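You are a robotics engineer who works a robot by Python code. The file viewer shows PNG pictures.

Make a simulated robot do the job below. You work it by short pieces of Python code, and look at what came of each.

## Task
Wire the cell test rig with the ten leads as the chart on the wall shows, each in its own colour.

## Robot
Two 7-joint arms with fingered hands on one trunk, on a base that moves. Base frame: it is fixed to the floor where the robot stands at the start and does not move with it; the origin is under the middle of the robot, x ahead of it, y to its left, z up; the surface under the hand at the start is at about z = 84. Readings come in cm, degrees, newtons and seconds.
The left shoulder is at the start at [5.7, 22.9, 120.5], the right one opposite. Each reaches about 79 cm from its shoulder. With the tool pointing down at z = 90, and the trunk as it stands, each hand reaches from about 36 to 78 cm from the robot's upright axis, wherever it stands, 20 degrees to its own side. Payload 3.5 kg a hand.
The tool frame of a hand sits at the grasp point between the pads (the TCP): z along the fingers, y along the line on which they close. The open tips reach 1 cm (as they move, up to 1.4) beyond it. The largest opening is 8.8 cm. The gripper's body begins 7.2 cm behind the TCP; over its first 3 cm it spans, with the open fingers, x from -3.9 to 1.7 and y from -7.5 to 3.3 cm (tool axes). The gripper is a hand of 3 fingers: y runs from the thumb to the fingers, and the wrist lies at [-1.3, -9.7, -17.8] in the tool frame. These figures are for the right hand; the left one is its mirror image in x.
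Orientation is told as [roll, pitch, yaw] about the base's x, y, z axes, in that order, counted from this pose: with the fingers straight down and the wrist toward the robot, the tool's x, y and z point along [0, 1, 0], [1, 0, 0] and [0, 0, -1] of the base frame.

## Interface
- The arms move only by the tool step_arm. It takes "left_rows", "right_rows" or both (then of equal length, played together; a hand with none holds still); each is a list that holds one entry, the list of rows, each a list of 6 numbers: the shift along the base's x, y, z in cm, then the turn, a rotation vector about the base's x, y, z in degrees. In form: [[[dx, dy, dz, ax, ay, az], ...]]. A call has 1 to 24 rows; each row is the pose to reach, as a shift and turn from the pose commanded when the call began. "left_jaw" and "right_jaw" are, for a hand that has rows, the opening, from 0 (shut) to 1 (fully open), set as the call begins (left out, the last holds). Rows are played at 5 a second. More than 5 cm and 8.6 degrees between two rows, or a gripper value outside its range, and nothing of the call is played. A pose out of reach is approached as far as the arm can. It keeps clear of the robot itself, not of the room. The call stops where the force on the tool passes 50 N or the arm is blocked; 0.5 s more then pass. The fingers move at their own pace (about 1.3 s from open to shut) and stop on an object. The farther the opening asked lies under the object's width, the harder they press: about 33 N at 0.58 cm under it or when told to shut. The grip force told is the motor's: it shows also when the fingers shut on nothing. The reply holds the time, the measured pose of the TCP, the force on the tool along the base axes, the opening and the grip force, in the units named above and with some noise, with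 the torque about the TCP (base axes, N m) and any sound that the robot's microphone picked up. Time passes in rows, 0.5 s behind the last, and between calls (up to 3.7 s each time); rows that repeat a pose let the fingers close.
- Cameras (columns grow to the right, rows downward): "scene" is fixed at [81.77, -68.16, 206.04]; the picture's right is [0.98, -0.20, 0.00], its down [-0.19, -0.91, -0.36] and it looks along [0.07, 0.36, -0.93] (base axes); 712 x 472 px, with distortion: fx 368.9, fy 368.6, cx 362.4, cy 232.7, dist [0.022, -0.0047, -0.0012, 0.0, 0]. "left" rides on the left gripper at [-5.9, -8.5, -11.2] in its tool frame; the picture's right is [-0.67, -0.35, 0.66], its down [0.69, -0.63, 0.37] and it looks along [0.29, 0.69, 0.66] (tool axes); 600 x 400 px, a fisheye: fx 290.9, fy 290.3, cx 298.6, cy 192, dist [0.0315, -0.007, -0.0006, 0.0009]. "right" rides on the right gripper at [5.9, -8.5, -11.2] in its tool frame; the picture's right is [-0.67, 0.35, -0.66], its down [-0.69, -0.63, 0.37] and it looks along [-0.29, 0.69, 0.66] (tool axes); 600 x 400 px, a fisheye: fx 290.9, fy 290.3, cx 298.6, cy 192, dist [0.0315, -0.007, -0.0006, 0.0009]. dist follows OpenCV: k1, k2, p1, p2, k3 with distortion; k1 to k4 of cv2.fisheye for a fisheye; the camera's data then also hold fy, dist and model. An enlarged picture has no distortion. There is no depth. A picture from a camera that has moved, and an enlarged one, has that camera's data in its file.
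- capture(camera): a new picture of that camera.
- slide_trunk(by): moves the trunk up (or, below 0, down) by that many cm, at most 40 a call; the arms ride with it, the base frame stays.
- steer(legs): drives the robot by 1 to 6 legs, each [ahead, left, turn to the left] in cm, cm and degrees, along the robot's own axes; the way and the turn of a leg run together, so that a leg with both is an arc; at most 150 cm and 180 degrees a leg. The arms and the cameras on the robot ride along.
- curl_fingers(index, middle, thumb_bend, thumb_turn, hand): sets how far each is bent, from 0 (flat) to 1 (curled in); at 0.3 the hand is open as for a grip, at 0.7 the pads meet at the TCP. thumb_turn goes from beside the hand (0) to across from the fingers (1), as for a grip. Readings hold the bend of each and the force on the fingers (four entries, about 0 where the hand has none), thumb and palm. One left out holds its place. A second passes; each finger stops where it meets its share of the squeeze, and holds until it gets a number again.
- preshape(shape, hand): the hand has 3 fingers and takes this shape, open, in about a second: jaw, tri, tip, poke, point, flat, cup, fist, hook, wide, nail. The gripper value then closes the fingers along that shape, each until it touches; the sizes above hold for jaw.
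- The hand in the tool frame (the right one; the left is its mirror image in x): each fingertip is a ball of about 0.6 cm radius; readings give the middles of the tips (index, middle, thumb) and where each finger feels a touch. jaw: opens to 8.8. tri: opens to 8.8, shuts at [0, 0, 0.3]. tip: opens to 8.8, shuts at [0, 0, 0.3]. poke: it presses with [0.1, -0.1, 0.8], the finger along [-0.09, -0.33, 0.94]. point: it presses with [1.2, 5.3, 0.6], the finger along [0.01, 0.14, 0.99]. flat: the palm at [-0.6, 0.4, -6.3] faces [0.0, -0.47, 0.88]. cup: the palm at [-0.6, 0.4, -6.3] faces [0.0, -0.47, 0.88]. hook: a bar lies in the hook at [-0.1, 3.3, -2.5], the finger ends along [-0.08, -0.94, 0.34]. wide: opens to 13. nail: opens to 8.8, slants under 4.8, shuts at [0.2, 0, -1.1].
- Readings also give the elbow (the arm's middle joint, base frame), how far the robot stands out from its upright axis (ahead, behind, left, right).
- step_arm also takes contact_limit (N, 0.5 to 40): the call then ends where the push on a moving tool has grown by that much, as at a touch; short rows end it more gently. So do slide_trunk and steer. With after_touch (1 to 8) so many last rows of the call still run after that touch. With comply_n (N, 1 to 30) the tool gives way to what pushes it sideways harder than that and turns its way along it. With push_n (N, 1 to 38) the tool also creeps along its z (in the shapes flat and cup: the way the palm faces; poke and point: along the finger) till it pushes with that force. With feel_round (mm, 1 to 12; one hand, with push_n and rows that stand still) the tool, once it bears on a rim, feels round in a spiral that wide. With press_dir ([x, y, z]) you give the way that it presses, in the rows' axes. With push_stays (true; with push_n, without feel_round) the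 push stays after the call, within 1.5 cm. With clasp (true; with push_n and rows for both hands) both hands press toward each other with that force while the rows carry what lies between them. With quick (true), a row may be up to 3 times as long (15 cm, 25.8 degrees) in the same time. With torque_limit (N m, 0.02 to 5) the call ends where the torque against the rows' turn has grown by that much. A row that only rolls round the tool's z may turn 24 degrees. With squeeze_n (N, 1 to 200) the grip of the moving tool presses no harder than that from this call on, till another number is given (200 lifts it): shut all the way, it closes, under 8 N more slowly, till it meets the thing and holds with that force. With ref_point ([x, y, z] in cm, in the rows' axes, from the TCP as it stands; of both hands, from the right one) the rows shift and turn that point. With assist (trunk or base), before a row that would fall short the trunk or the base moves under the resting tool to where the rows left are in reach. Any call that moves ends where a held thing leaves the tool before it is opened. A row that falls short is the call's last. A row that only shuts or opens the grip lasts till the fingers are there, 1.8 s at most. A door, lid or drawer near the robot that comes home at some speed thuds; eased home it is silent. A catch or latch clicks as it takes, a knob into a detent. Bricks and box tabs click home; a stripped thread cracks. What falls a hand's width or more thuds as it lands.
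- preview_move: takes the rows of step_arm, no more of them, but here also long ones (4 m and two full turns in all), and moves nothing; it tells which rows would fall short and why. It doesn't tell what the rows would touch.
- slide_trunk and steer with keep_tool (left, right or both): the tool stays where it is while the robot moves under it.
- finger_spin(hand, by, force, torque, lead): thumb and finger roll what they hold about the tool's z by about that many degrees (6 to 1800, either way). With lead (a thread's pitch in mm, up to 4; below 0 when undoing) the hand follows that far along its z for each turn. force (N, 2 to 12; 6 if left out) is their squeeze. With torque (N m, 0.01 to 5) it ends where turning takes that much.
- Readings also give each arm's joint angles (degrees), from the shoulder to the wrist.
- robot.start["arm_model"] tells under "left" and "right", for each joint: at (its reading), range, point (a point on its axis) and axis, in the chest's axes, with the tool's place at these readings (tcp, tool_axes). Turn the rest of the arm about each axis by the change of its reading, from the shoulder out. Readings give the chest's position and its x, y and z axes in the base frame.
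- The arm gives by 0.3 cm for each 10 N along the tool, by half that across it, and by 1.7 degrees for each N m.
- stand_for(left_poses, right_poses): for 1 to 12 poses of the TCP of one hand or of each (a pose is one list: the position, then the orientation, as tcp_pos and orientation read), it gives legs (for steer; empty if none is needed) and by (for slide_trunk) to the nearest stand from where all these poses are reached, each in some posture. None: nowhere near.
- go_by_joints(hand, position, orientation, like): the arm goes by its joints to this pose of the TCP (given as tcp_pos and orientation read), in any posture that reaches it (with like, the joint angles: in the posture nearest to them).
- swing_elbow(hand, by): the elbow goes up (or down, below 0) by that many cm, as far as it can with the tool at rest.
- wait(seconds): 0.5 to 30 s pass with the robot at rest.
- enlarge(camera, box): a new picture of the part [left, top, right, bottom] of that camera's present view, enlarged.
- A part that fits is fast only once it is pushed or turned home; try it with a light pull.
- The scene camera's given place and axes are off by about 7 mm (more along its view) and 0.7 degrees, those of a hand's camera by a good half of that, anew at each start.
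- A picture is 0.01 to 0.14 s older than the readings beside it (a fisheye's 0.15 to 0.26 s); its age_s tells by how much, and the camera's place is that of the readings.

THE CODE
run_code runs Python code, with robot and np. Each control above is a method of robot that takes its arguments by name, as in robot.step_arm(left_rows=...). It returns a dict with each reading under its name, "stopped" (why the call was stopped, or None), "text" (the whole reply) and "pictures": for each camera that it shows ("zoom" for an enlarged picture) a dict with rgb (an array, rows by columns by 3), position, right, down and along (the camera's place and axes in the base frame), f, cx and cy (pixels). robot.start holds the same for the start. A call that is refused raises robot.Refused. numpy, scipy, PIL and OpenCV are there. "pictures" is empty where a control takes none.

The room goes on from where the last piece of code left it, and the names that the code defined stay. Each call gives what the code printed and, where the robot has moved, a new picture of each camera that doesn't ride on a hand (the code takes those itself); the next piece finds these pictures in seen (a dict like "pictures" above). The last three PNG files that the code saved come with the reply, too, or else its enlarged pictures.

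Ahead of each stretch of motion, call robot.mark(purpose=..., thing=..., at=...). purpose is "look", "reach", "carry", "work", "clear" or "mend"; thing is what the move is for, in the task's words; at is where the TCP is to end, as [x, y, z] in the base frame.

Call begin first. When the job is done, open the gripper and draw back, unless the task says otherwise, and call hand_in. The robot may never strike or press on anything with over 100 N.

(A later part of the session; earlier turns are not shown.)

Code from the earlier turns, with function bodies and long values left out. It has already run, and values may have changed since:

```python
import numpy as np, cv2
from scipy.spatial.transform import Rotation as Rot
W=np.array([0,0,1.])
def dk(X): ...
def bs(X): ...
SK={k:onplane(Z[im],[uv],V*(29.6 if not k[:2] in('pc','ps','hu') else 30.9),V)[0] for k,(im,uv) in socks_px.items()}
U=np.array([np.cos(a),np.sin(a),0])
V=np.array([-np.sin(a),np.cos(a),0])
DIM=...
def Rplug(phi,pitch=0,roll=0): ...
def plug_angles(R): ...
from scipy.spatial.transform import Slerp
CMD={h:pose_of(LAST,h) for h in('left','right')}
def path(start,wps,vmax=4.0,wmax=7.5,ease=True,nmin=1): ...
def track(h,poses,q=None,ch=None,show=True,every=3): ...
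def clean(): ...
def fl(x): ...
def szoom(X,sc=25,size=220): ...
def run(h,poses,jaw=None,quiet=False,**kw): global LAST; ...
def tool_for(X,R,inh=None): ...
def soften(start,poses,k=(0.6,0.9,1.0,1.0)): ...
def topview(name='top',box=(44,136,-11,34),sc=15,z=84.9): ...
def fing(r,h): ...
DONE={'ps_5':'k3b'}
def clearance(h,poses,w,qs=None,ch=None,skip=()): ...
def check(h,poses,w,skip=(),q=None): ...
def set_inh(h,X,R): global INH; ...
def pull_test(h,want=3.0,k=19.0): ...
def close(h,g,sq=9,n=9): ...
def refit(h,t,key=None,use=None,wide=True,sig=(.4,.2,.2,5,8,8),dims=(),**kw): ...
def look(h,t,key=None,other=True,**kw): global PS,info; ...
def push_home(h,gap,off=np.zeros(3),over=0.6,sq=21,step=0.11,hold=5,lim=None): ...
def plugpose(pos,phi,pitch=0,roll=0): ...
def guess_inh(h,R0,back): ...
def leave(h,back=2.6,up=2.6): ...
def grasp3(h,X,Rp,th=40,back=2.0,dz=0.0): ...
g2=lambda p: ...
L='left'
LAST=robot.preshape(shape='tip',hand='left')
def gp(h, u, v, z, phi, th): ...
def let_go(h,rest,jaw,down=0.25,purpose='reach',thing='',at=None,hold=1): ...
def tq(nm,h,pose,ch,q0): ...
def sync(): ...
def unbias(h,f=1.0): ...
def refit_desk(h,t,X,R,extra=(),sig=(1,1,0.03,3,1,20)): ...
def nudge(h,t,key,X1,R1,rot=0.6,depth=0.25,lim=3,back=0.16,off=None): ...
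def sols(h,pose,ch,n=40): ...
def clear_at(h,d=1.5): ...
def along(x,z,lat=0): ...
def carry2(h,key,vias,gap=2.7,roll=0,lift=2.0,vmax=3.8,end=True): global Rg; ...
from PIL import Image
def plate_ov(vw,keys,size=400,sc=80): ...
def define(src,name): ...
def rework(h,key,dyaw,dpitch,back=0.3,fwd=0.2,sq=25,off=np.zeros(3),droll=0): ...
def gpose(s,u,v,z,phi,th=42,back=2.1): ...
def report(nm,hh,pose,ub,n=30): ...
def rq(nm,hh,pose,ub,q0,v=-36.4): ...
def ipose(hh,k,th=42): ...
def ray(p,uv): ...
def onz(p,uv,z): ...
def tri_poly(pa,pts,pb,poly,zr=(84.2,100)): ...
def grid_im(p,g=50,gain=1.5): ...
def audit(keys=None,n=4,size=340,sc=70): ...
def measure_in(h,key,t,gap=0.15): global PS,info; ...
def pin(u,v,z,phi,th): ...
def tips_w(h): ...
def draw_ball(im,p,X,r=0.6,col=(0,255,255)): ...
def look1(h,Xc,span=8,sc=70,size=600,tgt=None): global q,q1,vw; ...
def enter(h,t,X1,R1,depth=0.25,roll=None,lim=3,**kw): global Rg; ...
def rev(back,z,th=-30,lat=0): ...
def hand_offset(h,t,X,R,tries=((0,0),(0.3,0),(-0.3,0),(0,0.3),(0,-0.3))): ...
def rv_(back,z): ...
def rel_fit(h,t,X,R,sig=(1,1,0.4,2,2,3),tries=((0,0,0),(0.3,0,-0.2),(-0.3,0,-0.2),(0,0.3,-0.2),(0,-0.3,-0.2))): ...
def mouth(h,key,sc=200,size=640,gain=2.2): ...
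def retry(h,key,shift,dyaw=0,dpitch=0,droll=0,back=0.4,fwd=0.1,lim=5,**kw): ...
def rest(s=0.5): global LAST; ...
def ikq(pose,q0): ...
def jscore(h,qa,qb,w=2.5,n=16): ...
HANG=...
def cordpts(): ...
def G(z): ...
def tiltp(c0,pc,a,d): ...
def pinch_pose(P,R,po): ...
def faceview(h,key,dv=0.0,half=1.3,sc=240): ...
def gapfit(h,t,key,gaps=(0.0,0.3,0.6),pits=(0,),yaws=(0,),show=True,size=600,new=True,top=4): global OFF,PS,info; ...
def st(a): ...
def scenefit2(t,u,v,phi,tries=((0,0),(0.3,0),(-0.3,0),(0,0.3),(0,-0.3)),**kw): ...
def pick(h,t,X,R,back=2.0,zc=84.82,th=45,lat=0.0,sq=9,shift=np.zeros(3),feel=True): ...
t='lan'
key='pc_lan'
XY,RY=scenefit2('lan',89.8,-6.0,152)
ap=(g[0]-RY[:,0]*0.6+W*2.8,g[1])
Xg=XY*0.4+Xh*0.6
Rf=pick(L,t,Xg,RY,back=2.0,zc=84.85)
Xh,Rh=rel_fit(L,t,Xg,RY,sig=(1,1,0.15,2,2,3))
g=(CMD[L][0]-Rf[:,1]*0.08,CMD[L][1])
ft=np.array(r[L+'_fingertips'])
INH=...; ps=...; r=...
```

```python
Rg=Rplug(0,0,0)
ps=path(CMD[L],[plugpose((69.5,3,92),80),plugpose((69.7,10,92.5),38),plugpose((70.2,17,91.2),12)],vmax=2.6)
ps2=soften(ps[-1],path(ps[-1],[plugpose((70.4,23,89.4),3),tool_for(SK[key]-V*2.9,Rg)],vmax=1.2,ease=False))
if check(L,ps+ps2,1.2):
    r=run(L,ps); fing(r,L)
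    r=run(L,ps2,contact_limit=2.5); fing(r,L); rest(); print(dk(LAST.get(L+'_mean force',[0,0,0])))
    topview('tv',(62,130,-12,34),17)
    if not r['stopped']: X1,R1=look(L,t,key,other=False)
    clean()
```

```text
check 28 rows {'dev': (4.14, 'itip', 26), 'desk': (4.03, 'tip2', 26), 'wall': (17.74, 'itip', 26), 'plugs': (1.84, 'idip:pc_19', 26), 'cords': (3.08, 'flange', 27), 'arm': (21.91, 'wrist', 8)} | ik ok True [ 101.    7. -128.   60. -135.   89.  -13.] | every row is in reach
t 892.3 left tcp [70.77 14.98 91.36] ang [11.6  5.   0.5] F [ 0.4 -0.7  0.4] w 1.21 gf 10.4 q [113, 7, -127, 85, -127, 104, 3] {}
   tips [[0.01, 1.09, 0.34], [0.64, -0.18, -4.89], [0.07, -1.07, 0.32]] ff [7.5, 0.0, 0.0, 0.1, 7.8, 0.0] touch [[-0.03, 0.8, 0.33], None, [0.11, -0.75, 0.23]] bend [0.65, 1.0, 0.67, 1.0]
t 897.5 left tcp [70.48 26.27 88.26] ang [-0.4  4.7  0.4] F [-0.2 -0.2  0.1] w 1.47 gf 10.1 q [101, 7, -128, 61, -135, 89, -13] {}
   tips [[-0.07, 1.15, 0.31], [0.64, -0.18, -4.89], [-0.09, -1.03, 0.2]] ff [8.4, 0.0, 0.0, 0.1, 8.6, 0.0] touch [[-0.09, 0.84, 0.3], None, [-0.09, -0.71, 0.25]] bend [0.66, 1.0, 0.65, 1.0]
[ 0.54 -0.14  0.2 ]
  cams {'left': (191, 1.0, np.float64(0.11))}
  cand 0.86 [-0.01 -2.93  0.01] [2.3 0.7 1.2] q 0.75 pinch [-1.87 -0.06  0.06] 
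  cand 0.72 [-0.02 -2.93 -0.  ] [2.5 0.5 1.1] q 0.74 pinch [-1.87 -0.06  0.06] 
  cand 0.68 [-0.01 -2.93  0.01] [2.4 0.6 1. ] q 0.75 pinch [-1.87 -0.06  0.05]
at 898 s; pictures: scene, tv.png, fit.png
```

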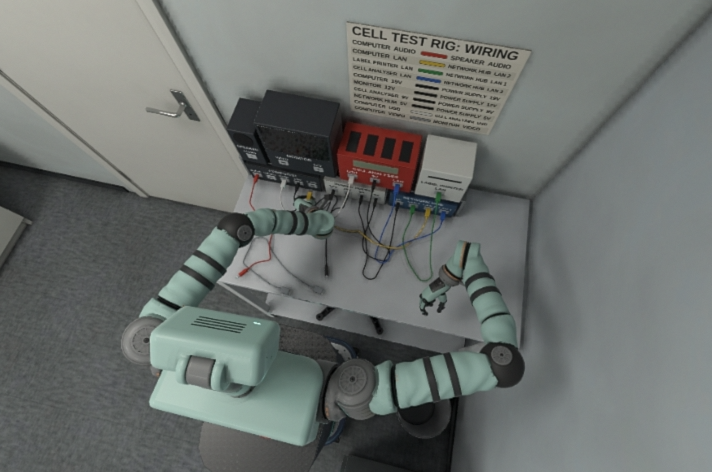

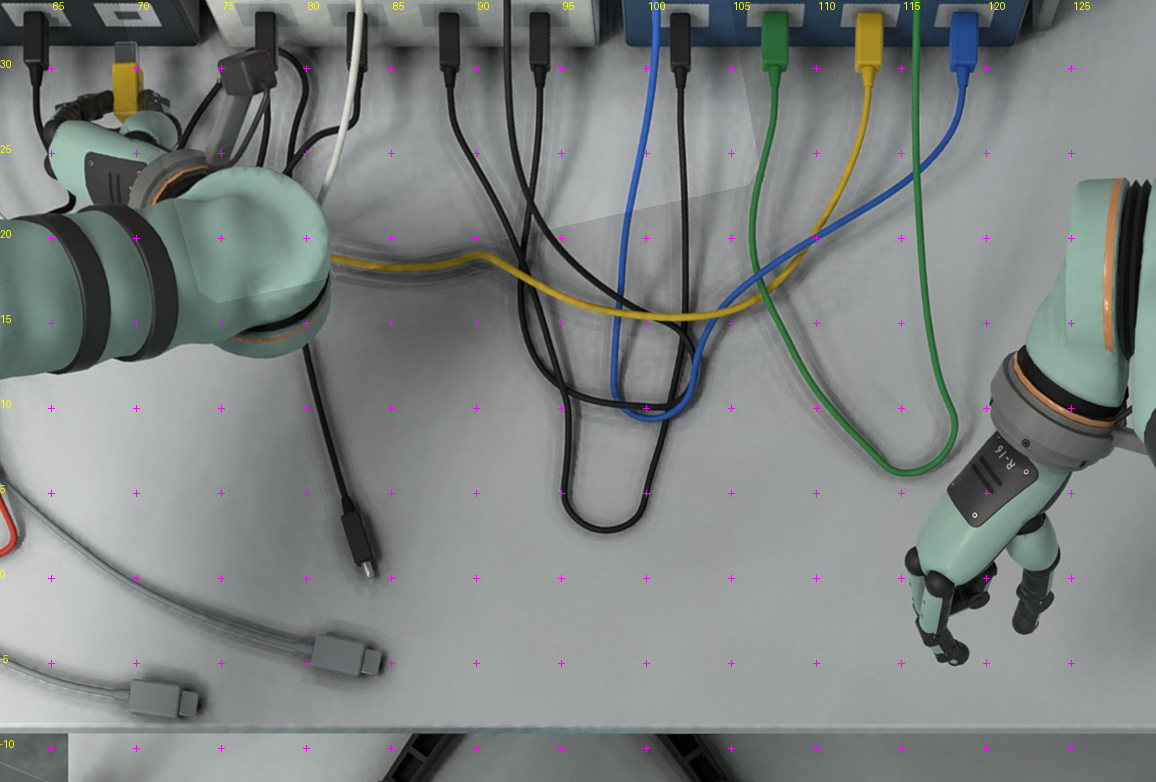

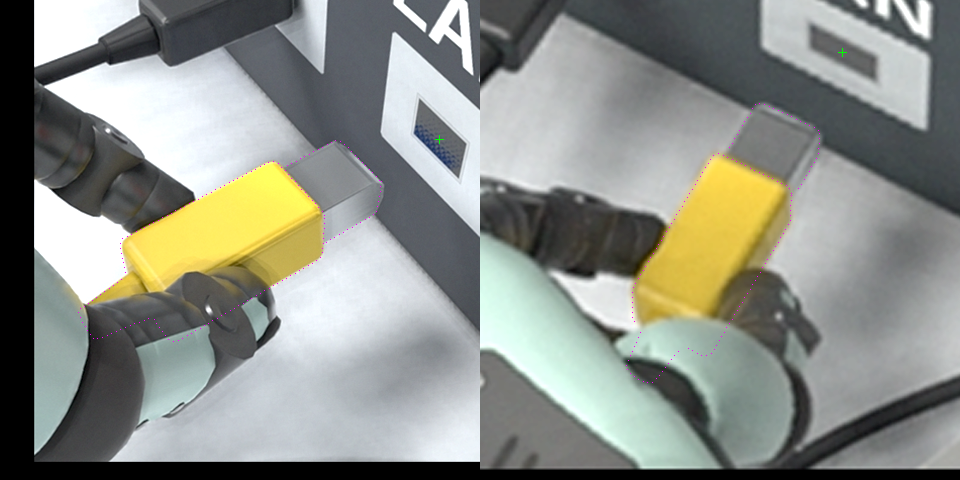

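```python
r=enter(L,t,X1,R1,depth=0.35); rest(); print(dk(LAST.get(L+'_mean force',[0,0,0])))
X_,R_=gapfit(L,t,key,gaps=(1.0,1.15,1.3),pits=(0,),yaws=(0,)); a=Image.open('fit.png').copy(); clear_at(L,1.2); faceview(L,key); a.save('a.png'); clean()
```

```text
t 900.6 left tcp [70.4  28.33 88.48] ang [-2.5  4.  -0.6] F [-0.9 -2.7 -0.7] w 1.47 gf 10.3 q [100, 8, -127, 57, -135, 85, -16] {}
   tips [[-0.18, 1.14, 0.27], [0.64, -0.18, -4.89], [-0.01, -1.07, 0.14]] ff [8.5, 0.0, 0.0, 0.0, 8.6, 0.0] touch [[-0.12, 0.81, 0.37], None, [-0.02, -0.67, 0.19]] bend [0.65, 1.0, 0.65, 1.0]
[ 0.14 -2.43 -0.15]
   [-0.03 -0.99  0.03] [-1.5 -0.5  0.2] 0.78 at mouth [-0.01 -0.    0.02]
   [-0.03 -0.99  0.03] [-1.5 -0.5  0. ] 0.77 at mouth [-0.01  0.    0.02]
   [-0.03 -0.99  0.03] [-1.4 -0.7 -0.1] 0.75 at mouth [-0.01 -0.    0.02]
   off [-0.27  0.07  0.03] pinch in plug frame [[-1.72, 1.33, 0.15], [-1.98, -0.87, 0.16]]
  clear [('itip', np.float64(0.9)), ('ttip', np.float64(1.01)), ('idip', np.float64(1.43)), ('tip2', np.float64(1.69))] (1.23, 'mpip:pc_19', 0)
  view dir [-0.48  0.42 -0.77] mouth [1.33 0.95]
at 904 s; pictures: scene, fit.png, a.png
```

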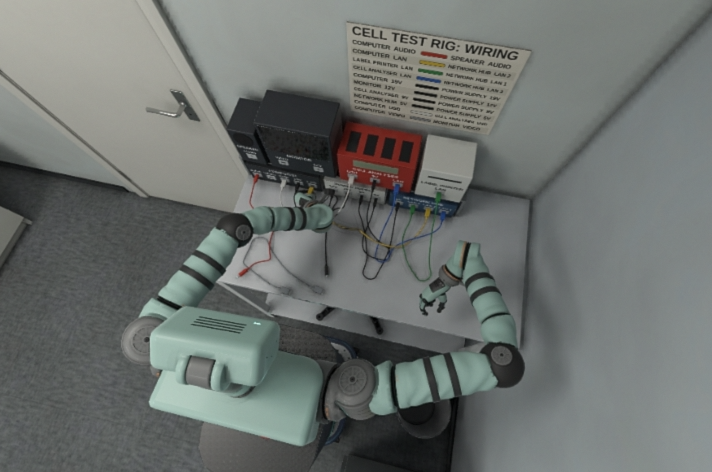

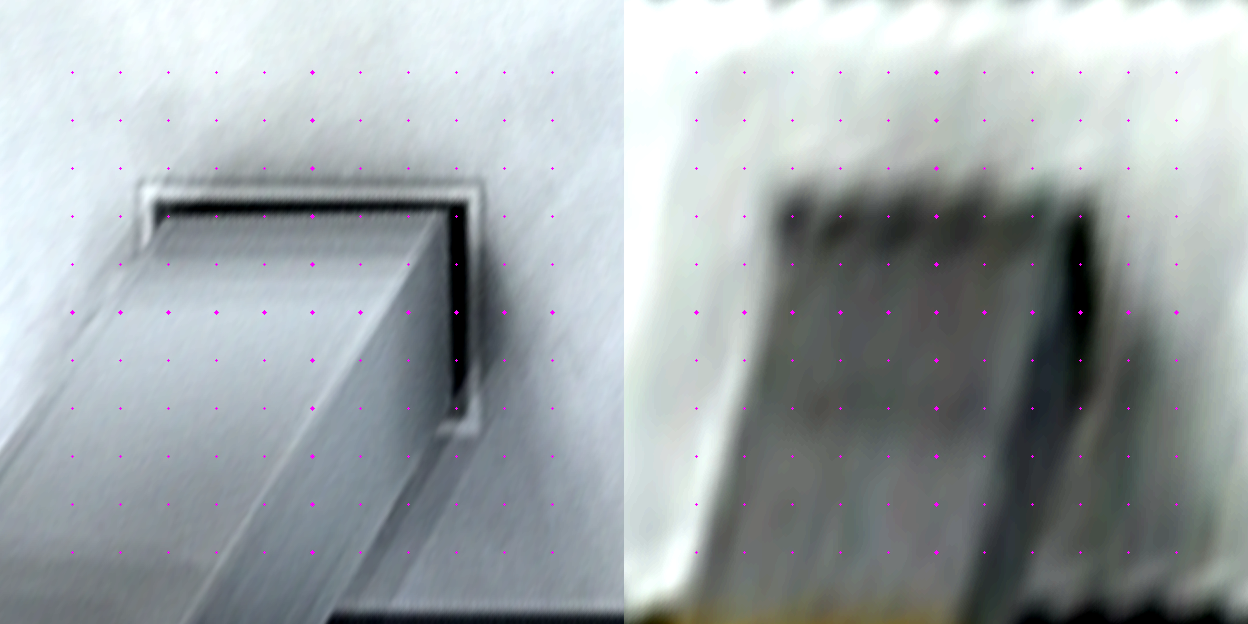

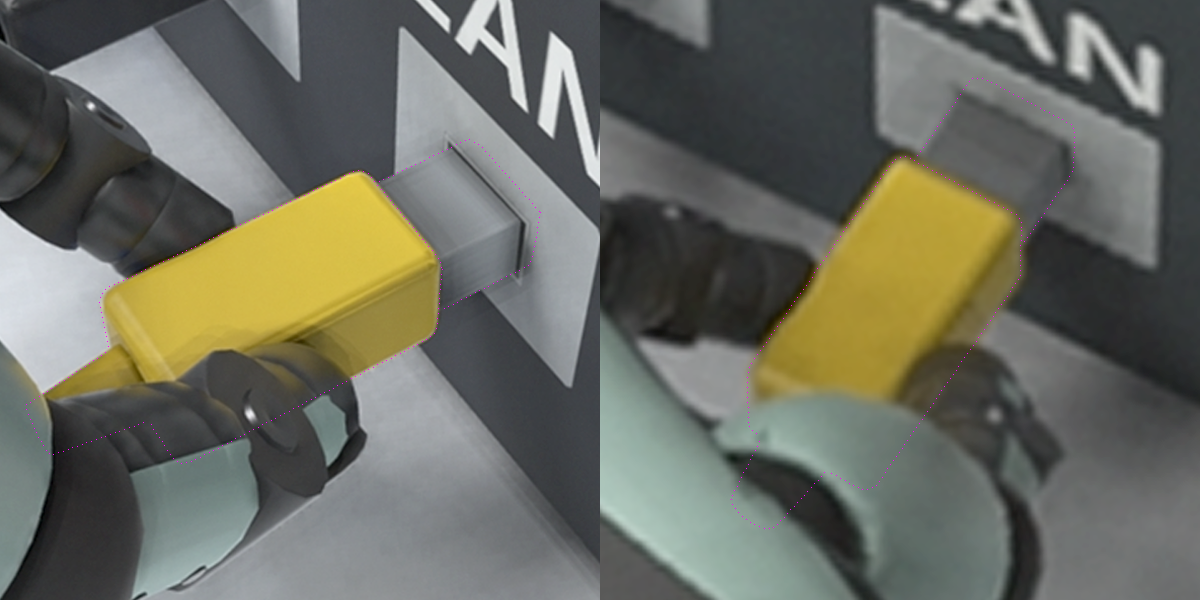

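```python
r=push_home(L,0.99,off=U*0.04-W*0.04,over=0.55,sq=22); print(r.get('heard'))
X_,R_=gapfit(L,t,key,gaps=(0.0,0.25,0.5),pits=(0,),yaws=(0,))
```

```text
t 909.1 left tcp [70.56 29.53 88.34] ang [-2.4  3.9 -0.6] F [  0.2 -13.2   2.2] w 1.28 gf 21.8 q [98, 6, -127, 50, -134, 84, -20] {'heard': 'snap'}
   tips [[-0.11, 1.12, 0.15], [0.79, -0.16, -4.99], [-0.03, -1.03, 0.2]] ff [21.3, 0.1, 0.0, 0.0, 21.6, 0.0] touch [[-0.07, 0.81, 0.21], None, [0.0, -0.63, 0.24]] bend [0.66, 1.0, 0.66, 1.0]
   mean [  0.16 -12.21   0.69]
snap
   [-0.01  0.02  0.01] [-0.   0.  -0.5] 0.84 at mouth [-0.01 -0.    0.01]
   [-0.01  0.02  0.  ] [ 0.3 -0.4 -0.6] 0.78 at mouth [-0.01  0.    0.  ]
   [-0.   -0.18  0.03] [-0.   0.1 -0.1] 0.44 at mouth [-0.    0.    0.03]
   off [-0.05  0.17  0.03] pinch in plug frame [[-1.55, 1.0, 0.11], [-1.66, -1.15, 0.03]]
at 909 s; pictures: scene, fit.png
```

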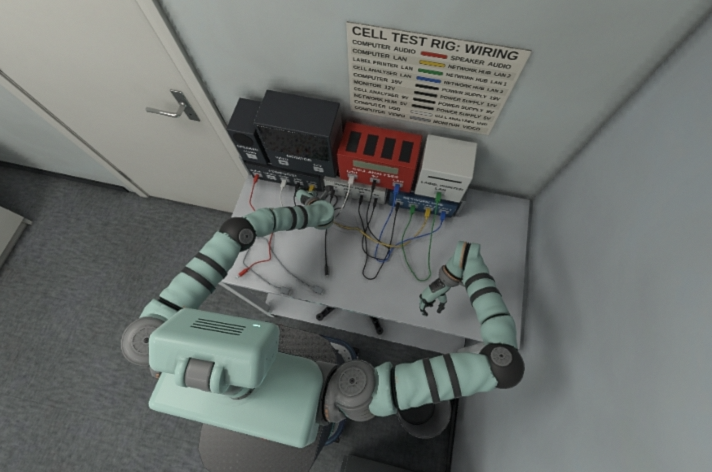

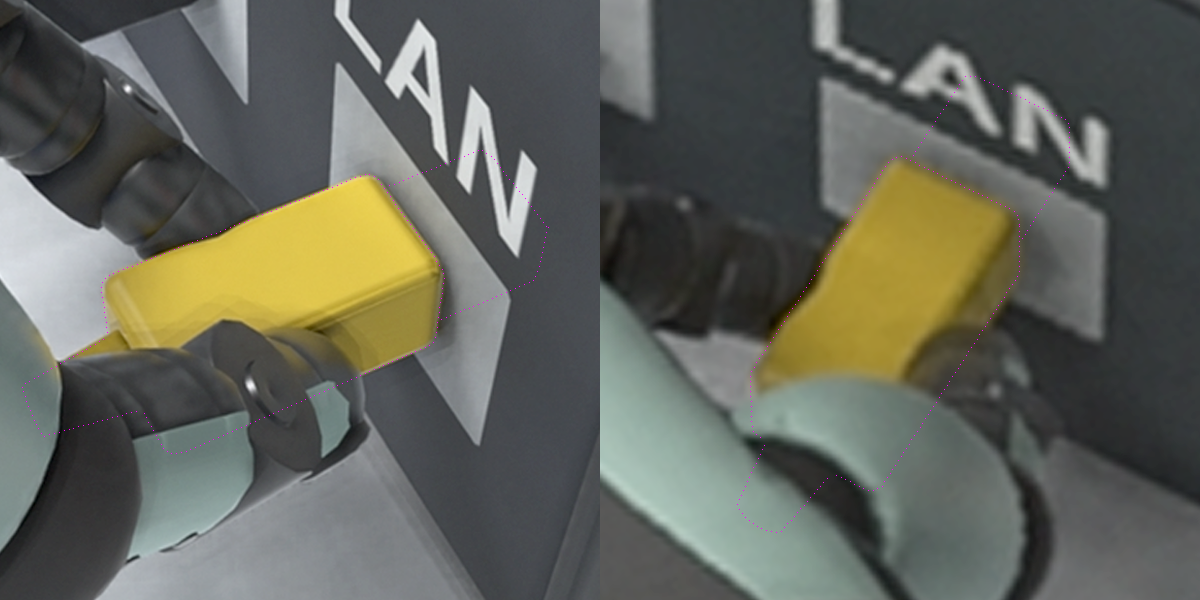

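```python
r=pull_test(L,want=2.5,k=18); X_,R_=gapfit(L,t,key,gaps=(0.0,0.2),pits=(0,),yaws=(0,),show=False)
DONE['pc_lan']='y2'
t='dc'; key='mon_12'
XK,RK=scenefit2('dc',83.4,1.0,195)
g=grasp3(L,XK,Rplug(plug_angles(RK)[0]),th=47,back=2.0); ap=(g[0]-RK[:,0]*0.6+W*2.8,g[1])
lv=leave(L)
ps=soften(CMD[L],lv+path(lv[-1],[gp(L,70,12,98,25,43),gp(L,73,2,97,100,44),gp(L,80,1,93,165,46),ap],vmax=3.8))
check(L,ps,2.3,skip=('pc_lan',)); tr=track(L,ps,every=4)
INH_s=INH; INH=(g[1].T@(XK-g[0]),g[1].T@Rplug(plug_angles(RK)[0]))
wp=[plugpose((83,-4,88),188),plugpose((79,-11,94),155),plugpose((73,-6,99.5),95),plugpose((73,6,102),35),plugpose((74,17,102),8),plugpose((74.15,28.7,100.77),0),plugpose((74.15,31.4,100.77),0)]
pc_=path(g,wp,vmax=3.8); tr3=track(L,pc_,q=tr[-1][0],every=4); print(clearance(L,pc_,1.0,[x[0] for x in tr3]))
INH=INH_s; clean()
```

```text
t 910.4 left tcp [70.61 29.29 88.32] ang [-2.4  3.9 -0.6] F [ 1.1  2.9 -0.5] w 1.28 gf 21.9 q [99, 7, -127, 53, -134, 84, -18] {}
   pull 0.82 [ 0.07  1.64 -0.67]
   [-0.    0.02  0.  ] [ 0.7 -1.3 -1.3] 0.74 at mouth [-0. -0.  0.]
   [0.   0.02 0.01] [ 0.7 -1.3 -1.3] 0.74 at mouth [ 0.   -0.    0.01]
   off [-0.19  0.25  0.07] pinch in plug frame [[-1.69, 1.13, 0.11], [-1.72, -1.0, 0.12]]
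  scene fit [83.4   1.11 84.76] [-162.1   -0.1   -3. ] 0.61 
  check 36 rows {'dev': (1.34, 'itip', 0), 'desk': (3.37, 'mpip', 34), 'wall': (14.94, 'itip', 0), 'plugs': (1.16, 'idip:pc_19', 1), 'cords': (2.91, 'flange', 0), 'arm': (23.44, 'wrist', 13)} | ik ok True [ 74.  31. -86.  73. -52.  60. 131.] | every row is in reach
0 True [  98.    7. -126.   52. -134.   84.  -19.] elb [ 63.  -1. 117.] wr [ 79.  15. 100.]
4 True [ 107.   13. -126.   71. -135.   89.  -12.] elb [ 62.  -1. 123.] wr [ 79.  12. 104.]
8 True [ 120.   12. -122.   89. -119.  112.   -1.] elb [ 64.  -3. 130.] wr [ 84.   4. 110.]
12 True [ 118.    7. -121.   78. -103.  127.    6.] elb [ 66.  -3. 128.] wr [ 87.   6. 110.]
16 True [ 113.    6. -120.   65.  -92.  137.   16.] elb [ 66.  -2. 125.] wr [ 87.  11. 110.]
20 True [ 103.   10. -113.   55.  -83.  139.   37.] elb [ 63.  -1. 121.] wr [ 83.  16. 109.]
24 True [ 93.  16. -99.  54. -71. 121.  73.] elb [ 59.  -0. 117.] wr [ 78.  18. 107.]
28 True [ 82.  26. -87.  66. -60.  89. 110.] elb [ 52.  -1. 114.] wr [ 73.  16. 104.]
32 True [ 73.  31. -85.  72. -54.  63. 130.] elb [ 48.  -2. 110.] wr [69. 14. 99.]
35 True [ 74.  31. -86.  73. -52.  60. 131.] elb [ 48.  -2. 110.] wr [69. 14. 99.]
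0 True [ 73.  30. -88.  74. -52.  59. 129.] elb [ 48.  -2. 110.] wr [70. 12. 97.]
4 True [ 83.  31. -93.  89. -55.  73. 121.] elb [ 50.  -1. 115.] wr [ 75.   8. 104.]
8 True [ 93.  23. -95.  84. -63. 101.  96.] elb [ 55.   0. 118.] wr [ 81.   8. 107.]
12 True [ 104.   14. -103.   79.  -76.  125.   64.] elb [ 61.  -0. 123.] wr [ 86.   7. 110.]
16 True [ 118.    6. -112.   79.  -86.  134.   32.] elb [ 67.  -3. 128.] wr [ 90.   3. 112.]
20 True [ 129.    2. -118.   85.  -96.  128.   13.] elb [ 70.  -6. 132.] wr [ 91.  -1. 113.]
24 True [ 131.    6. -121.   91. -111.  112.    2.] elb [ 69.  -6. 134.] wr [ 88.  -0. 113.]
28 True [ 121.    9. -126.   74. -124.   96.  -15.] elb [ 65.  -3. 130.] wr [ 84.  10. 112.]
30 True [ 114.    7. -125.   57. -126.   93.  -26.] elb [ 65.  -2. 126.] wr [ 84.  15. 112.]
{'dev': (1.37, 'itip', 30), 'desk': (1.66, 'mpip', 0), 'wall': (14.97, 'itip', 30), 'plugs': (6.47, 'tmeta:ca_usb', 30), 'cords': (7.39, 'tmcp', 30), 'arm': (18.77, 'wrist', 19)}
at 910 s; pictures: scene, fit.png
```

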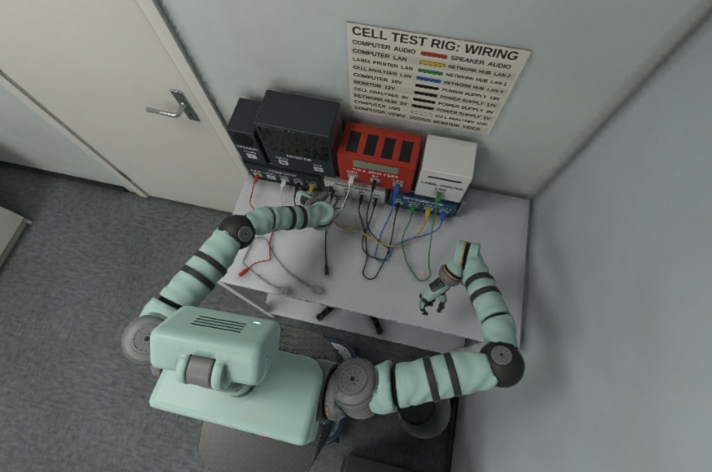

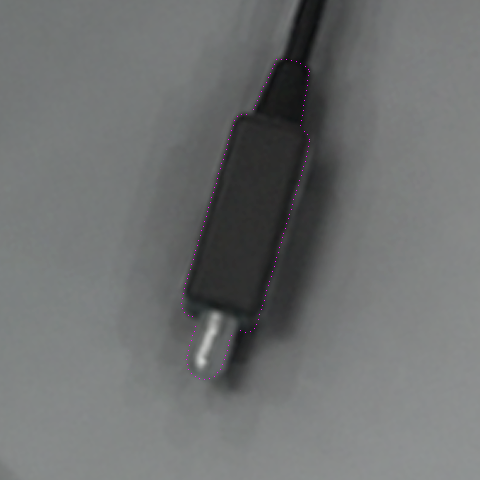

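```python
robot.mark(purpose='clear',thing='yellow plug in COMPUTER LAN',at=fl(ps[12][0]))
r=run(L,ps[:13],jaw=2.45,squeeze_n=9)
if not r['stopped']:
    robot.mark(purpose='reach',thing='black 12V lead, free plug',at=fl(g[0]))
    r=run(L,ps[13:],jaw=2.05); rest()
    X0,R0,p1=refit_desk(L,t,XK,RK); Xh,Rh=rel_fit(L,t,X0,R0,sig=(1,1,0.15,2,2,3)); look1(L,X0-R0[:,0]*1.5,span=8,sc=70)
```

```text
t 914.2 left tcp [70.75  6.59 97.86] ang [51.4  3.2  0.4] F [ 0.4 -0.1  0.7] w 2.3 gf 0.1 q [118, 8, -118, 79, -108, 130, 5] {}
t 919.1 left tcp [82.38  3.79 87.55] ang [-162.3    6.8    0.3] F [0.7 0.7 0.3] w 2.09 gf 0.0 q [65, 30, -71, 74, -72, 68, 137] {}
  scene fit [83.39  1.11 84.76] [-162.1   -0.2   -3.4] 0.85
  plug [83.26  1.43 84.81] [-162.     0.2   -3.3] q 0.96 tips in plug frame [[-2.22, 1.33, 2.73], [-2.34, -1.98, 2.53]]
at 920 s; pictures: scene, off.png, fit.png
```

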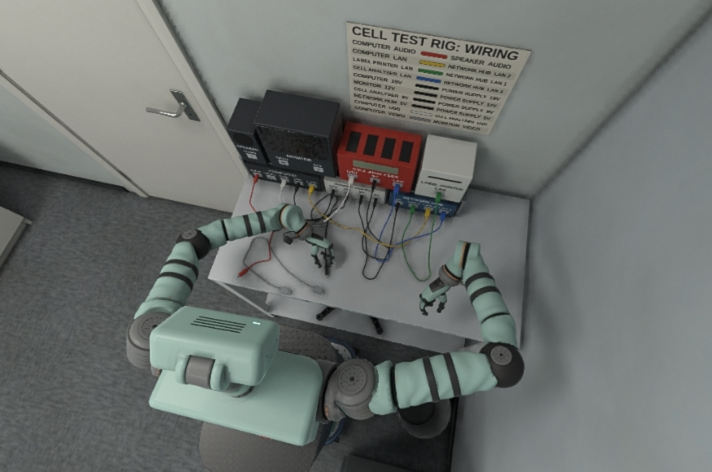

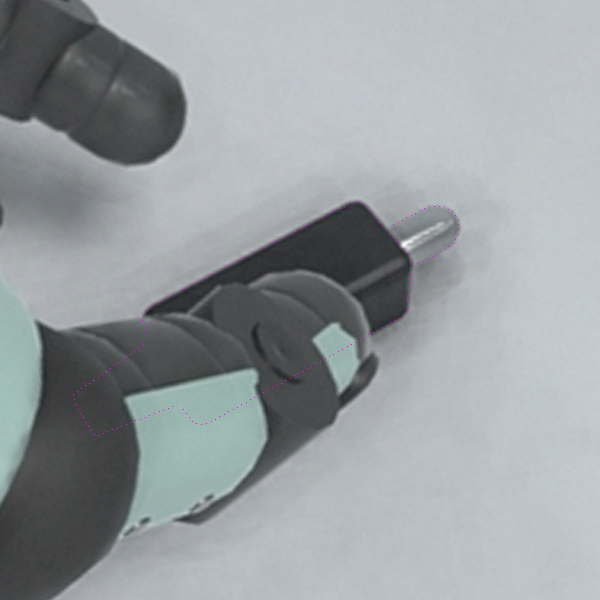

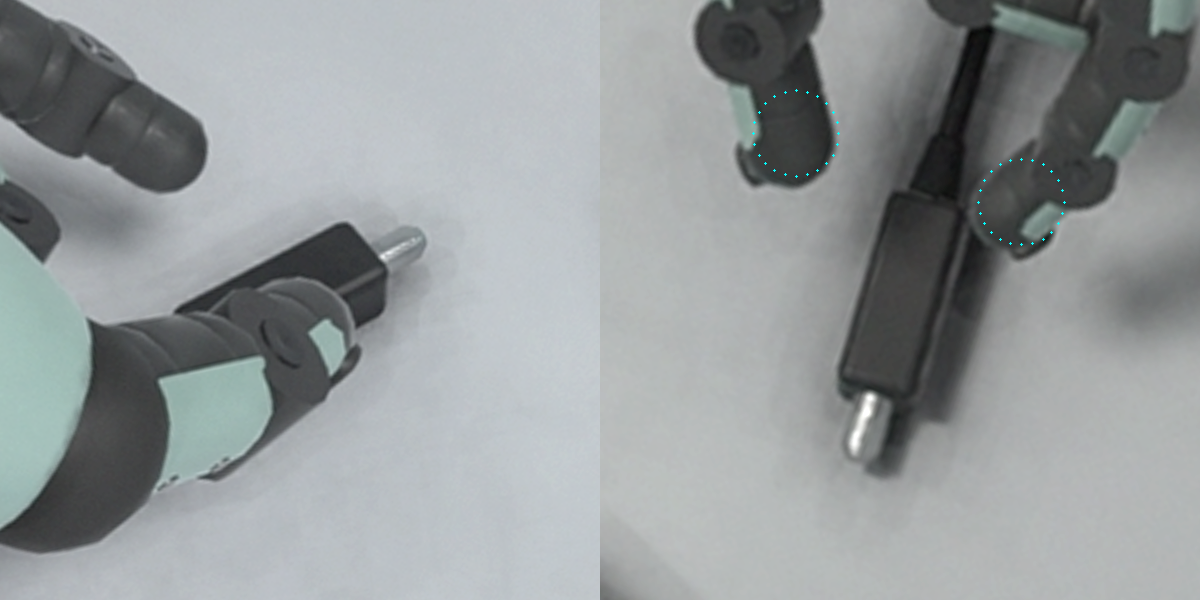

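```python
Xg=X0*0.35+Xh*0.65; Xg[2]=84.76
Rf=pick(L,t,Xg,R0,back=1.95,zc=84.84,th=47); rest()
Xh,Rh=rel_fit(L,t,Xg,R0,sig=(1,1,0.15,2,2,3)); look1(L,X0-R0[:,0]*1.5,span=8,sc=90)
```

```text
t 921.7 left tcp [82.67  3.36 84.92] ang [-162.3    6.8    0.3] F [-1.   0.7  0.6] w 2.09 gf 0.1 q [63, 28, -72, 70, -72, 67, 134] {}
   tips in plug frame [[-1.86, 1.62, 0.06], [-1.97, -1.7, 0.05]] z [84.82 84.81]
  plug [83.23  1.59 84.87] [-161.9   -0.1   -3.5] q 0.87 tips in plug frame [[-1.57, 1.64, 0.04], [-1.69, -1.68, -0.17]]
at 922 s; pictures: scene, off.png, fit.png
```

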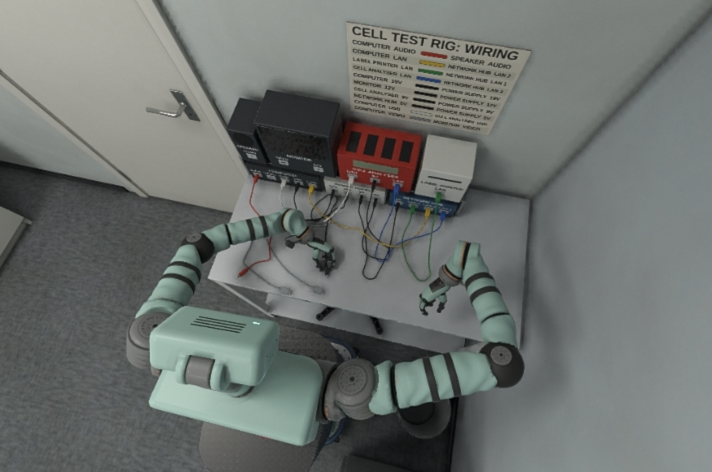

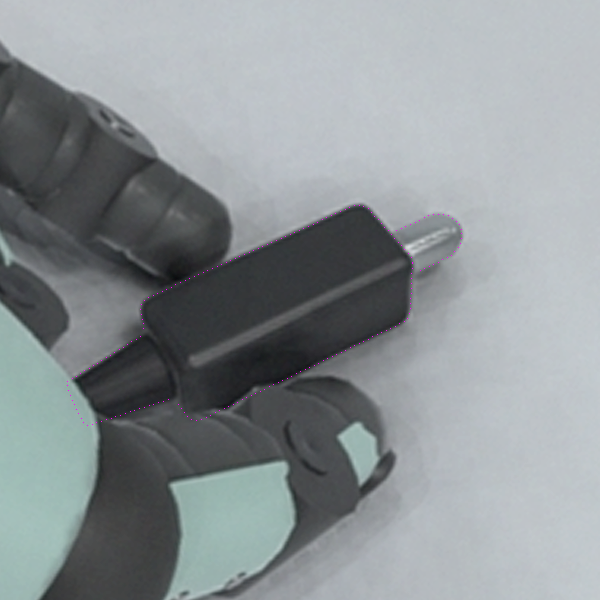

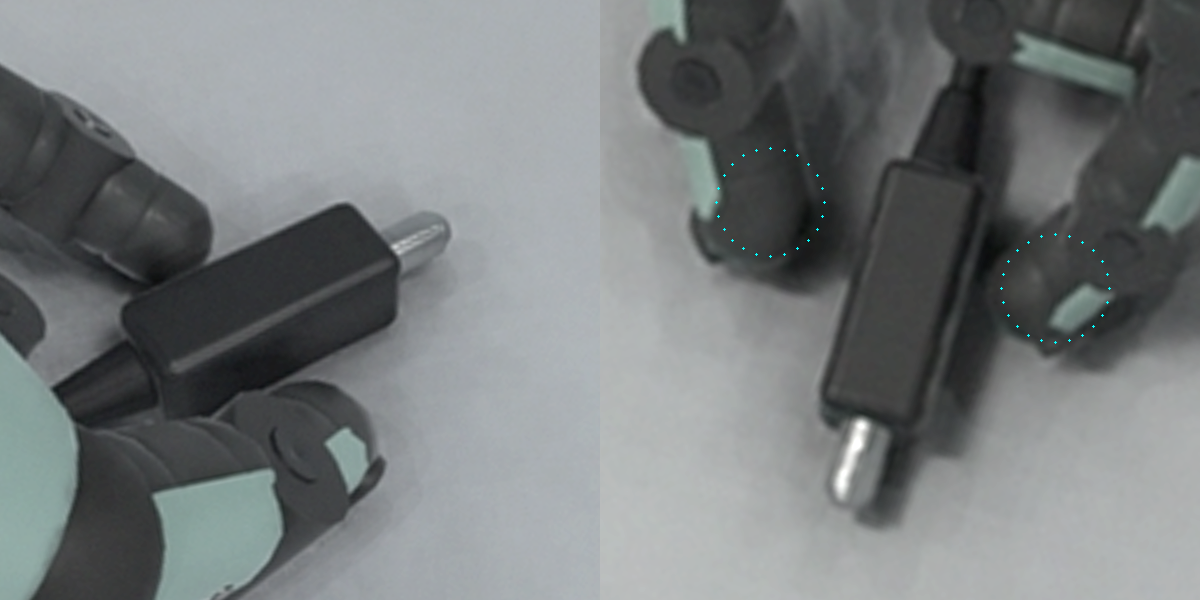

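```python
g=(CMD[L][0]-Rf[:,0]*0.33,CMD[L][1]); r=close(L,g,sq=8,n=8); print(((tips_w(L)-Xh)@Rf).round(2),dk(r.get(L+'_mean force',[0,0,0])))
ft=np.array(r[L+'_fingertips'])
if 1.7<ft[0][1]-ft[2][1]<2.3 and abs(ft[0][0]-ft[2][0])<0.4:
    INH=guess_inh(L,Rf,1.9)
    ps=carry2(L,key,[((83,-3,88.5),190),((80,-9.5,93.5),163)],end=False,vmax=1.6)
    if check(L,ps,0.9):
        robot.mark(purpose='carry',thing='black plug to MONITOR 12V',at=fl(SK[key]-V*4))
        r=run(L,ps,contact_limit=2.5); fing(r,L); rest(); print(dk(LAST.get(L+'_mean force',[0,0,0])))
        topview('tv',(44,110,-12,34),17)
        p=szoom(bs([77,22,86]),sc=40,size=800); a=p['rgb'].astype(float); Image.fromarray(np.clip((a/255)**0.7*290,0,255).astype(np.uint8)).save('z.png'); clean()
```

```text
t 924.0 left tcp [82.61  3.72 84.97] ang [-162.3    6.8    0.3] F [ 0.4 -0.6  0.5] w 0.98 gf 4.2 q [63, 28, -72, 69, -72, 68, 133] {}
   tips [[-0.09, 0.97, 0.25], [0.68, -0.17, -4.62], [-0.08, -1.12, 0.18]] ff [2.7, 0.0, 0.1, 0.1, 3.1, 0.1] touch [[-0.13, 0.56, 0.26], None, [0.05, -0.67, 0.28]] bend [0.66, 0.98, 0.66, 1.0]
[[-1.97  1.03 -0.  ]
 [-2.03 -1.06  0.03]] [-0.18  0.1   0.25]
  check 16 rows {'dev': (12.65, 'wrist', 3), 'desk': (0.71, 'mpip', 0), 'wall': (26.25, 'wrist', 3), 'plugs': (9.8, 'wrist:pc_lan', 0), 'cords': (6.51, 'palm2', 0), 'arm': (28.51, 'palm1', 14)} | ik ok True [ 80.  30. -85.  88. -64.  82. 121.] | every row is in reach
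t 931.1 left tcp [80.58 -7.51 93.65] ang [162.8   6.8   0. ] F [-0.  -0.2  0.4] w 0.91 gf 3.3 q [75, 30, -78, 89, -73, 87, 124] {}
   tips [[-0.09, 0.97, 0.25], [0.68, -0.17, -4.62], [-0.11, -1.25, 0.22]] ff [2.7, 0.1, 0.1, 0.0, 2.8, 0.0] touch [[-0.02, 0.58, 0.28], None, [0.03, -0.74, 0.18]] bend [0.66, 0.98, 0.66, 1.0]
[-0.01  0.19  0.07]
at 932 s; pictures: scene, tv.png, z.png
```

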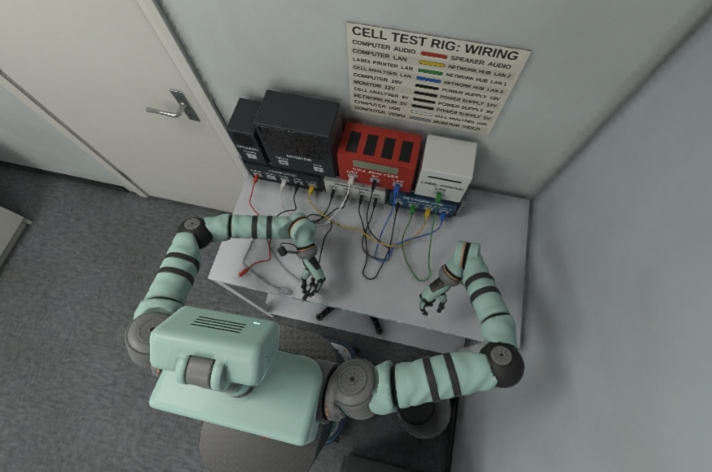

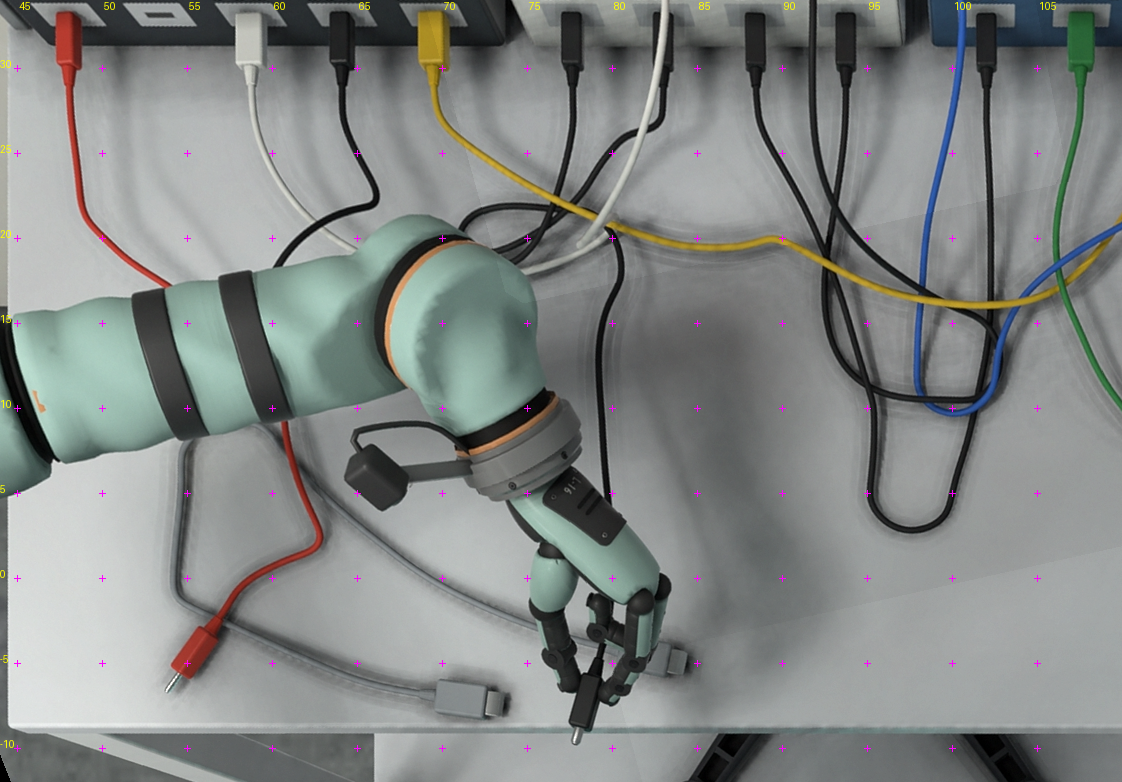

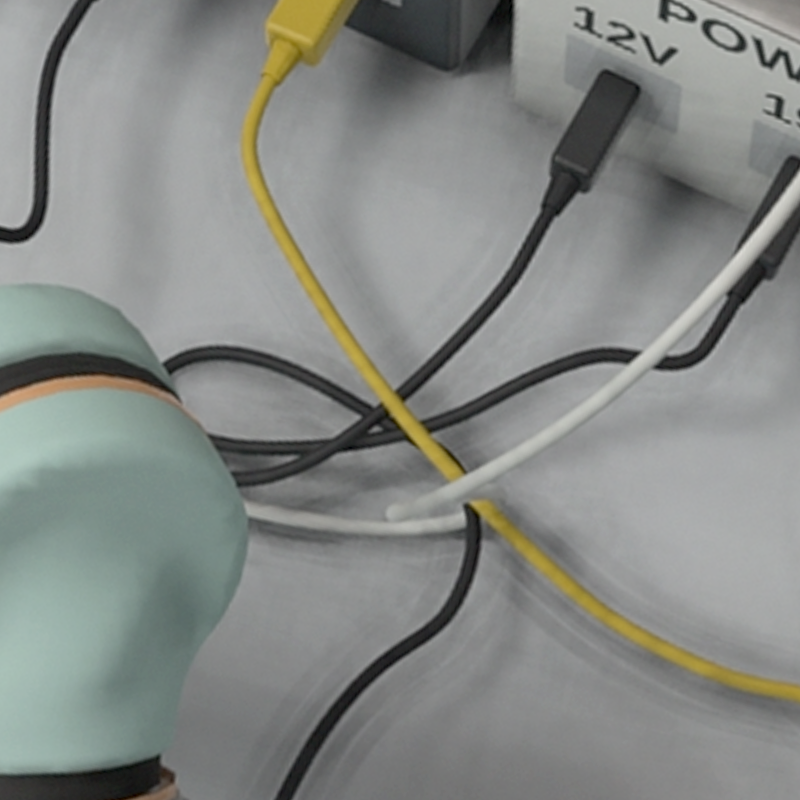

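```python
Rg=Rplug(0,0,0)
ps=soften(CMD[L],path(CMD[L],[plugpose((74,-7,98.5),105),plugpose((73,5,102),38),plugpose((74,17,102),8),tool_for(SK[key]-V*2.7,Rg)+(2,)],vmax=3.6))
if check(L,ps,0.9):
    r=run(L,ps); fing(r,L); rest(); print(dk(LAST.get(L+'_mean force',[0,0,0])))
    X1,R1=look(L,t,key,other=False,pit=(-8,0,8,16,24)); clean()
```

```text
check 28 rows {'dev': (3.94, 'itip', 27), 'desk': (9.64, 'mpip', 0), 'wall': (17.54, 'itip', 27), 'plugs': (6.98, 'tmcp:ca_usb', 27), 'cords': (7.55, 'tmcp', 26), 'arm': (18.71, 'wrist', 13)} | ik ok True [ 117.   10. -125.   67. -128.   95.  -20.] | every row is in reach
t 935.0 left tcp [ 74.47  -1.86 101.41] ang [61.6  7.2  0.6] F [-0.1  0.9  0.4] w 1.1 gf 2.8 q [121, 5, -111, 83, -99, 138, 19] {}
t 938.0 left tcp [ 73.93  26.62 100.84] ang [-0.2  6.8  0.3] F [ 0.   0.2 -0.7] w 0.95 gf 3.4 q [117, 11, -123, 68, -130, 97, -21] {}
   tips [[0.06, 1.05, 0.42], [0.67, -0.2, -4.66], [-0.15, -0.99, 0.27]] ff [2.8, 0.0, 0.0, 0.0, 2.8, 0.0] touch [[-0.12, 0.58, 0.36], None, [-0.02, -0.57, 0.18]] bend [0.65, 0.99, 0.65, 1.0]
[-0.02  0.18 -0.39]
  cams {'left': (134, 1.0, np.float64(0.22))}
  cand 0.7 [-0.08 -2.59  0.96] [ 0.7 23.2  1.4] q 0.54 pinch [-2.19  0.04 -0.18] 
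  cand 0.62 [-0.11 -2.59  0.93] [ 2.  21.1  1.4] q 0.54 pinch [-2.17  0.06 -0.23] 
  cand 0.58 [-0.05 -2.61  1.01] [-0.4 24.3  1.4] q 0.53 pinch [-2.19  0.04 -0.19]
at 939 s; pictures: scene, fit.png
```

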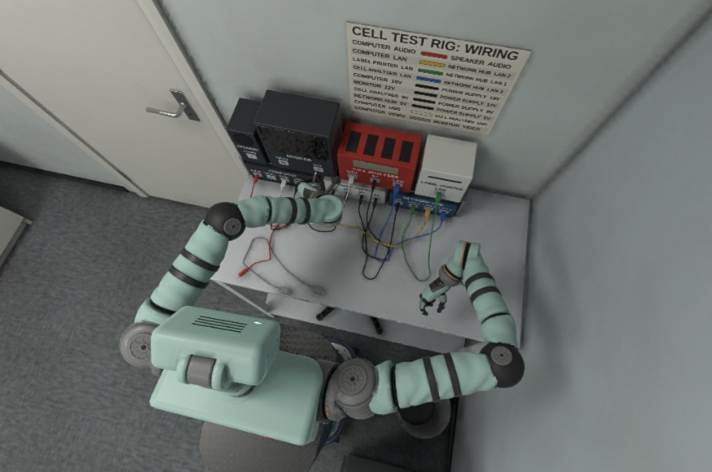

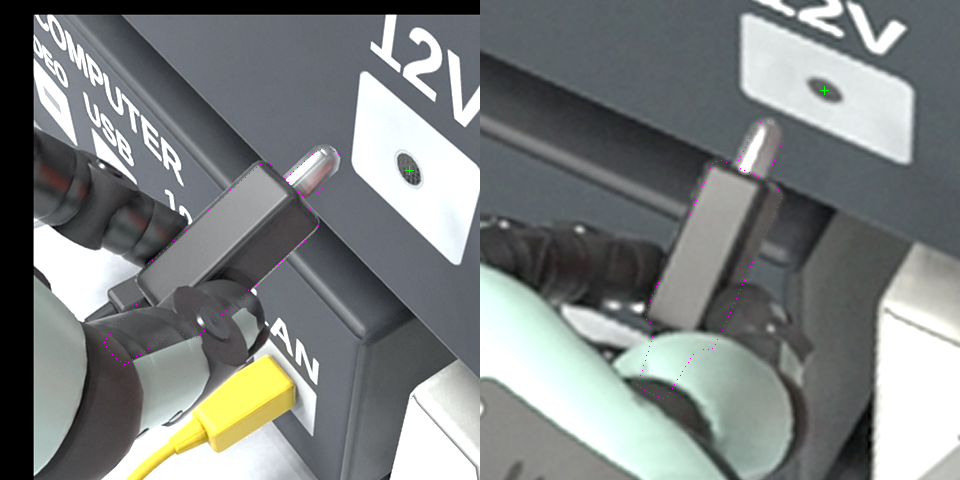

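```python
X1,R1=refit(L,t,key,pit=(22,28,34,40),top=4); clean()
```

```text
cand 0.76 [-0.08 -2.6   0.97] [ 0.7 23.1  1.3] q 0.56 pinch [-2.19  0.05 -0.2 ] 
  cand 0.73 [-0.03 -2.62  1.04] [-2.  26.7  2.8] q 0.57 pinch [-2.21  0.   -0.13] 
  cand 0.58 [ 0.01 -2.68  1.12] [-4.9 32.2  6. ] q 0.54 pinch [-2.2  -0.05 -0.01] 
  cand 0.54 [-0.11 -2.58  0.93] [ 1.8 21.8  1.6] q 0.57 pinch [-2.18  0.05 -0.2 ]
at 939 s; pictures: fit.png
```

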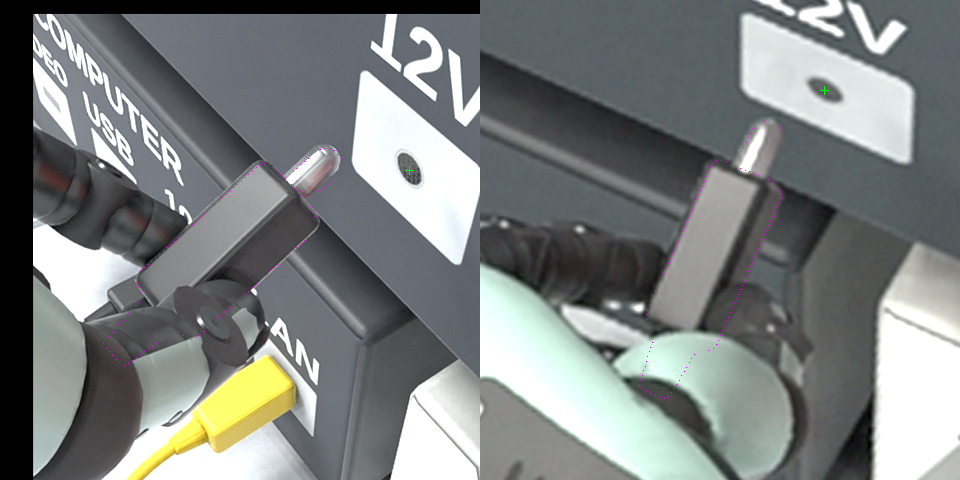

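```python
set_inh(L,X1,R1); tl=DIM[t][3]
Rg=Rplug(0,14,plug_angles(R1)[2]); tgt=tool_for(SK[key]-V*0.55-Rg[:,0]*tl,Rg)
ps=path(CMD[L],[tgt],vmax=0.5,wmax=3,ease=False)+[tgt]*2
print(dk(tgt[1][:,2]),clearance(L,ps,0.9))
robot.mark(purpose='work',thing='black plug into MONITOR 12V',at=fl(tgt[0]+V*1.5))
r=run(L,ps); fing(r,L); rest()
X1,R1=look(L,t,key,other=False,pit=(-6,0,6),yaw=(-4,0,4),ax=np.arange(-0.3,0.31,0.1)); print(dk(X1+R1[:,0]*tl-SK[key])); clean()
```

```text
[ 0.02  0.63 -0.78] {'dev': (2.91, 'itip', 4), 'desk': (15.79, 'tip2', 4), 'wall': (16.51, 'itip', 4), 'plugs': (6.65, 'tmcp:ca_usb', 2), 'cords': (7.31, 'tmcp', 4), 'arm': (28.99, 'wrist', 0)}
t 939.6 left tcp [74.07 27.64 99.85] ang [-2.3 -1.  -0.1] F [-0.2  0.2  0.1] w 0.96 gf 3.5 q [115, 11, -121, 62, -125, 94, -32] {}
   tips [[0.06, 1.05, 0.42], [0.68, -0.21, -4.61], [-0.15, -0.99, 0.27]] ff [2.8, 0.0, 0.0, 0.1, 2.7, 0.0] touch [[-0.15, 0.64, 0.28], None, [-0.07, -0.59, 0.13]] bend [0.65, 0.98, 0.65, 1.0]
  cams {'left': (155, 1.0, np.float64(0.15))}
  cand 0.73 [ 0.   -1.51 -0.17] [-0.9 16.5  1.9] q 0.66 pinch [-2.17  0.02 -0.17] 
  cand 0.63 [-0.01 -1.5  -0.2 ] [-0.2 15.4  1.8] q 0.65 pinch [-2.16  0.03 -0.19] 
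  cand 0.62 [-0.02 -1.5  -0.22] [ 0.1 14.8  1.8] q 0.64 pinch [-2.16  0.03 -0.19] 
[ 0.02 -0.6   0.1 ]
at 940 s; pictures: scene, fit.png
```

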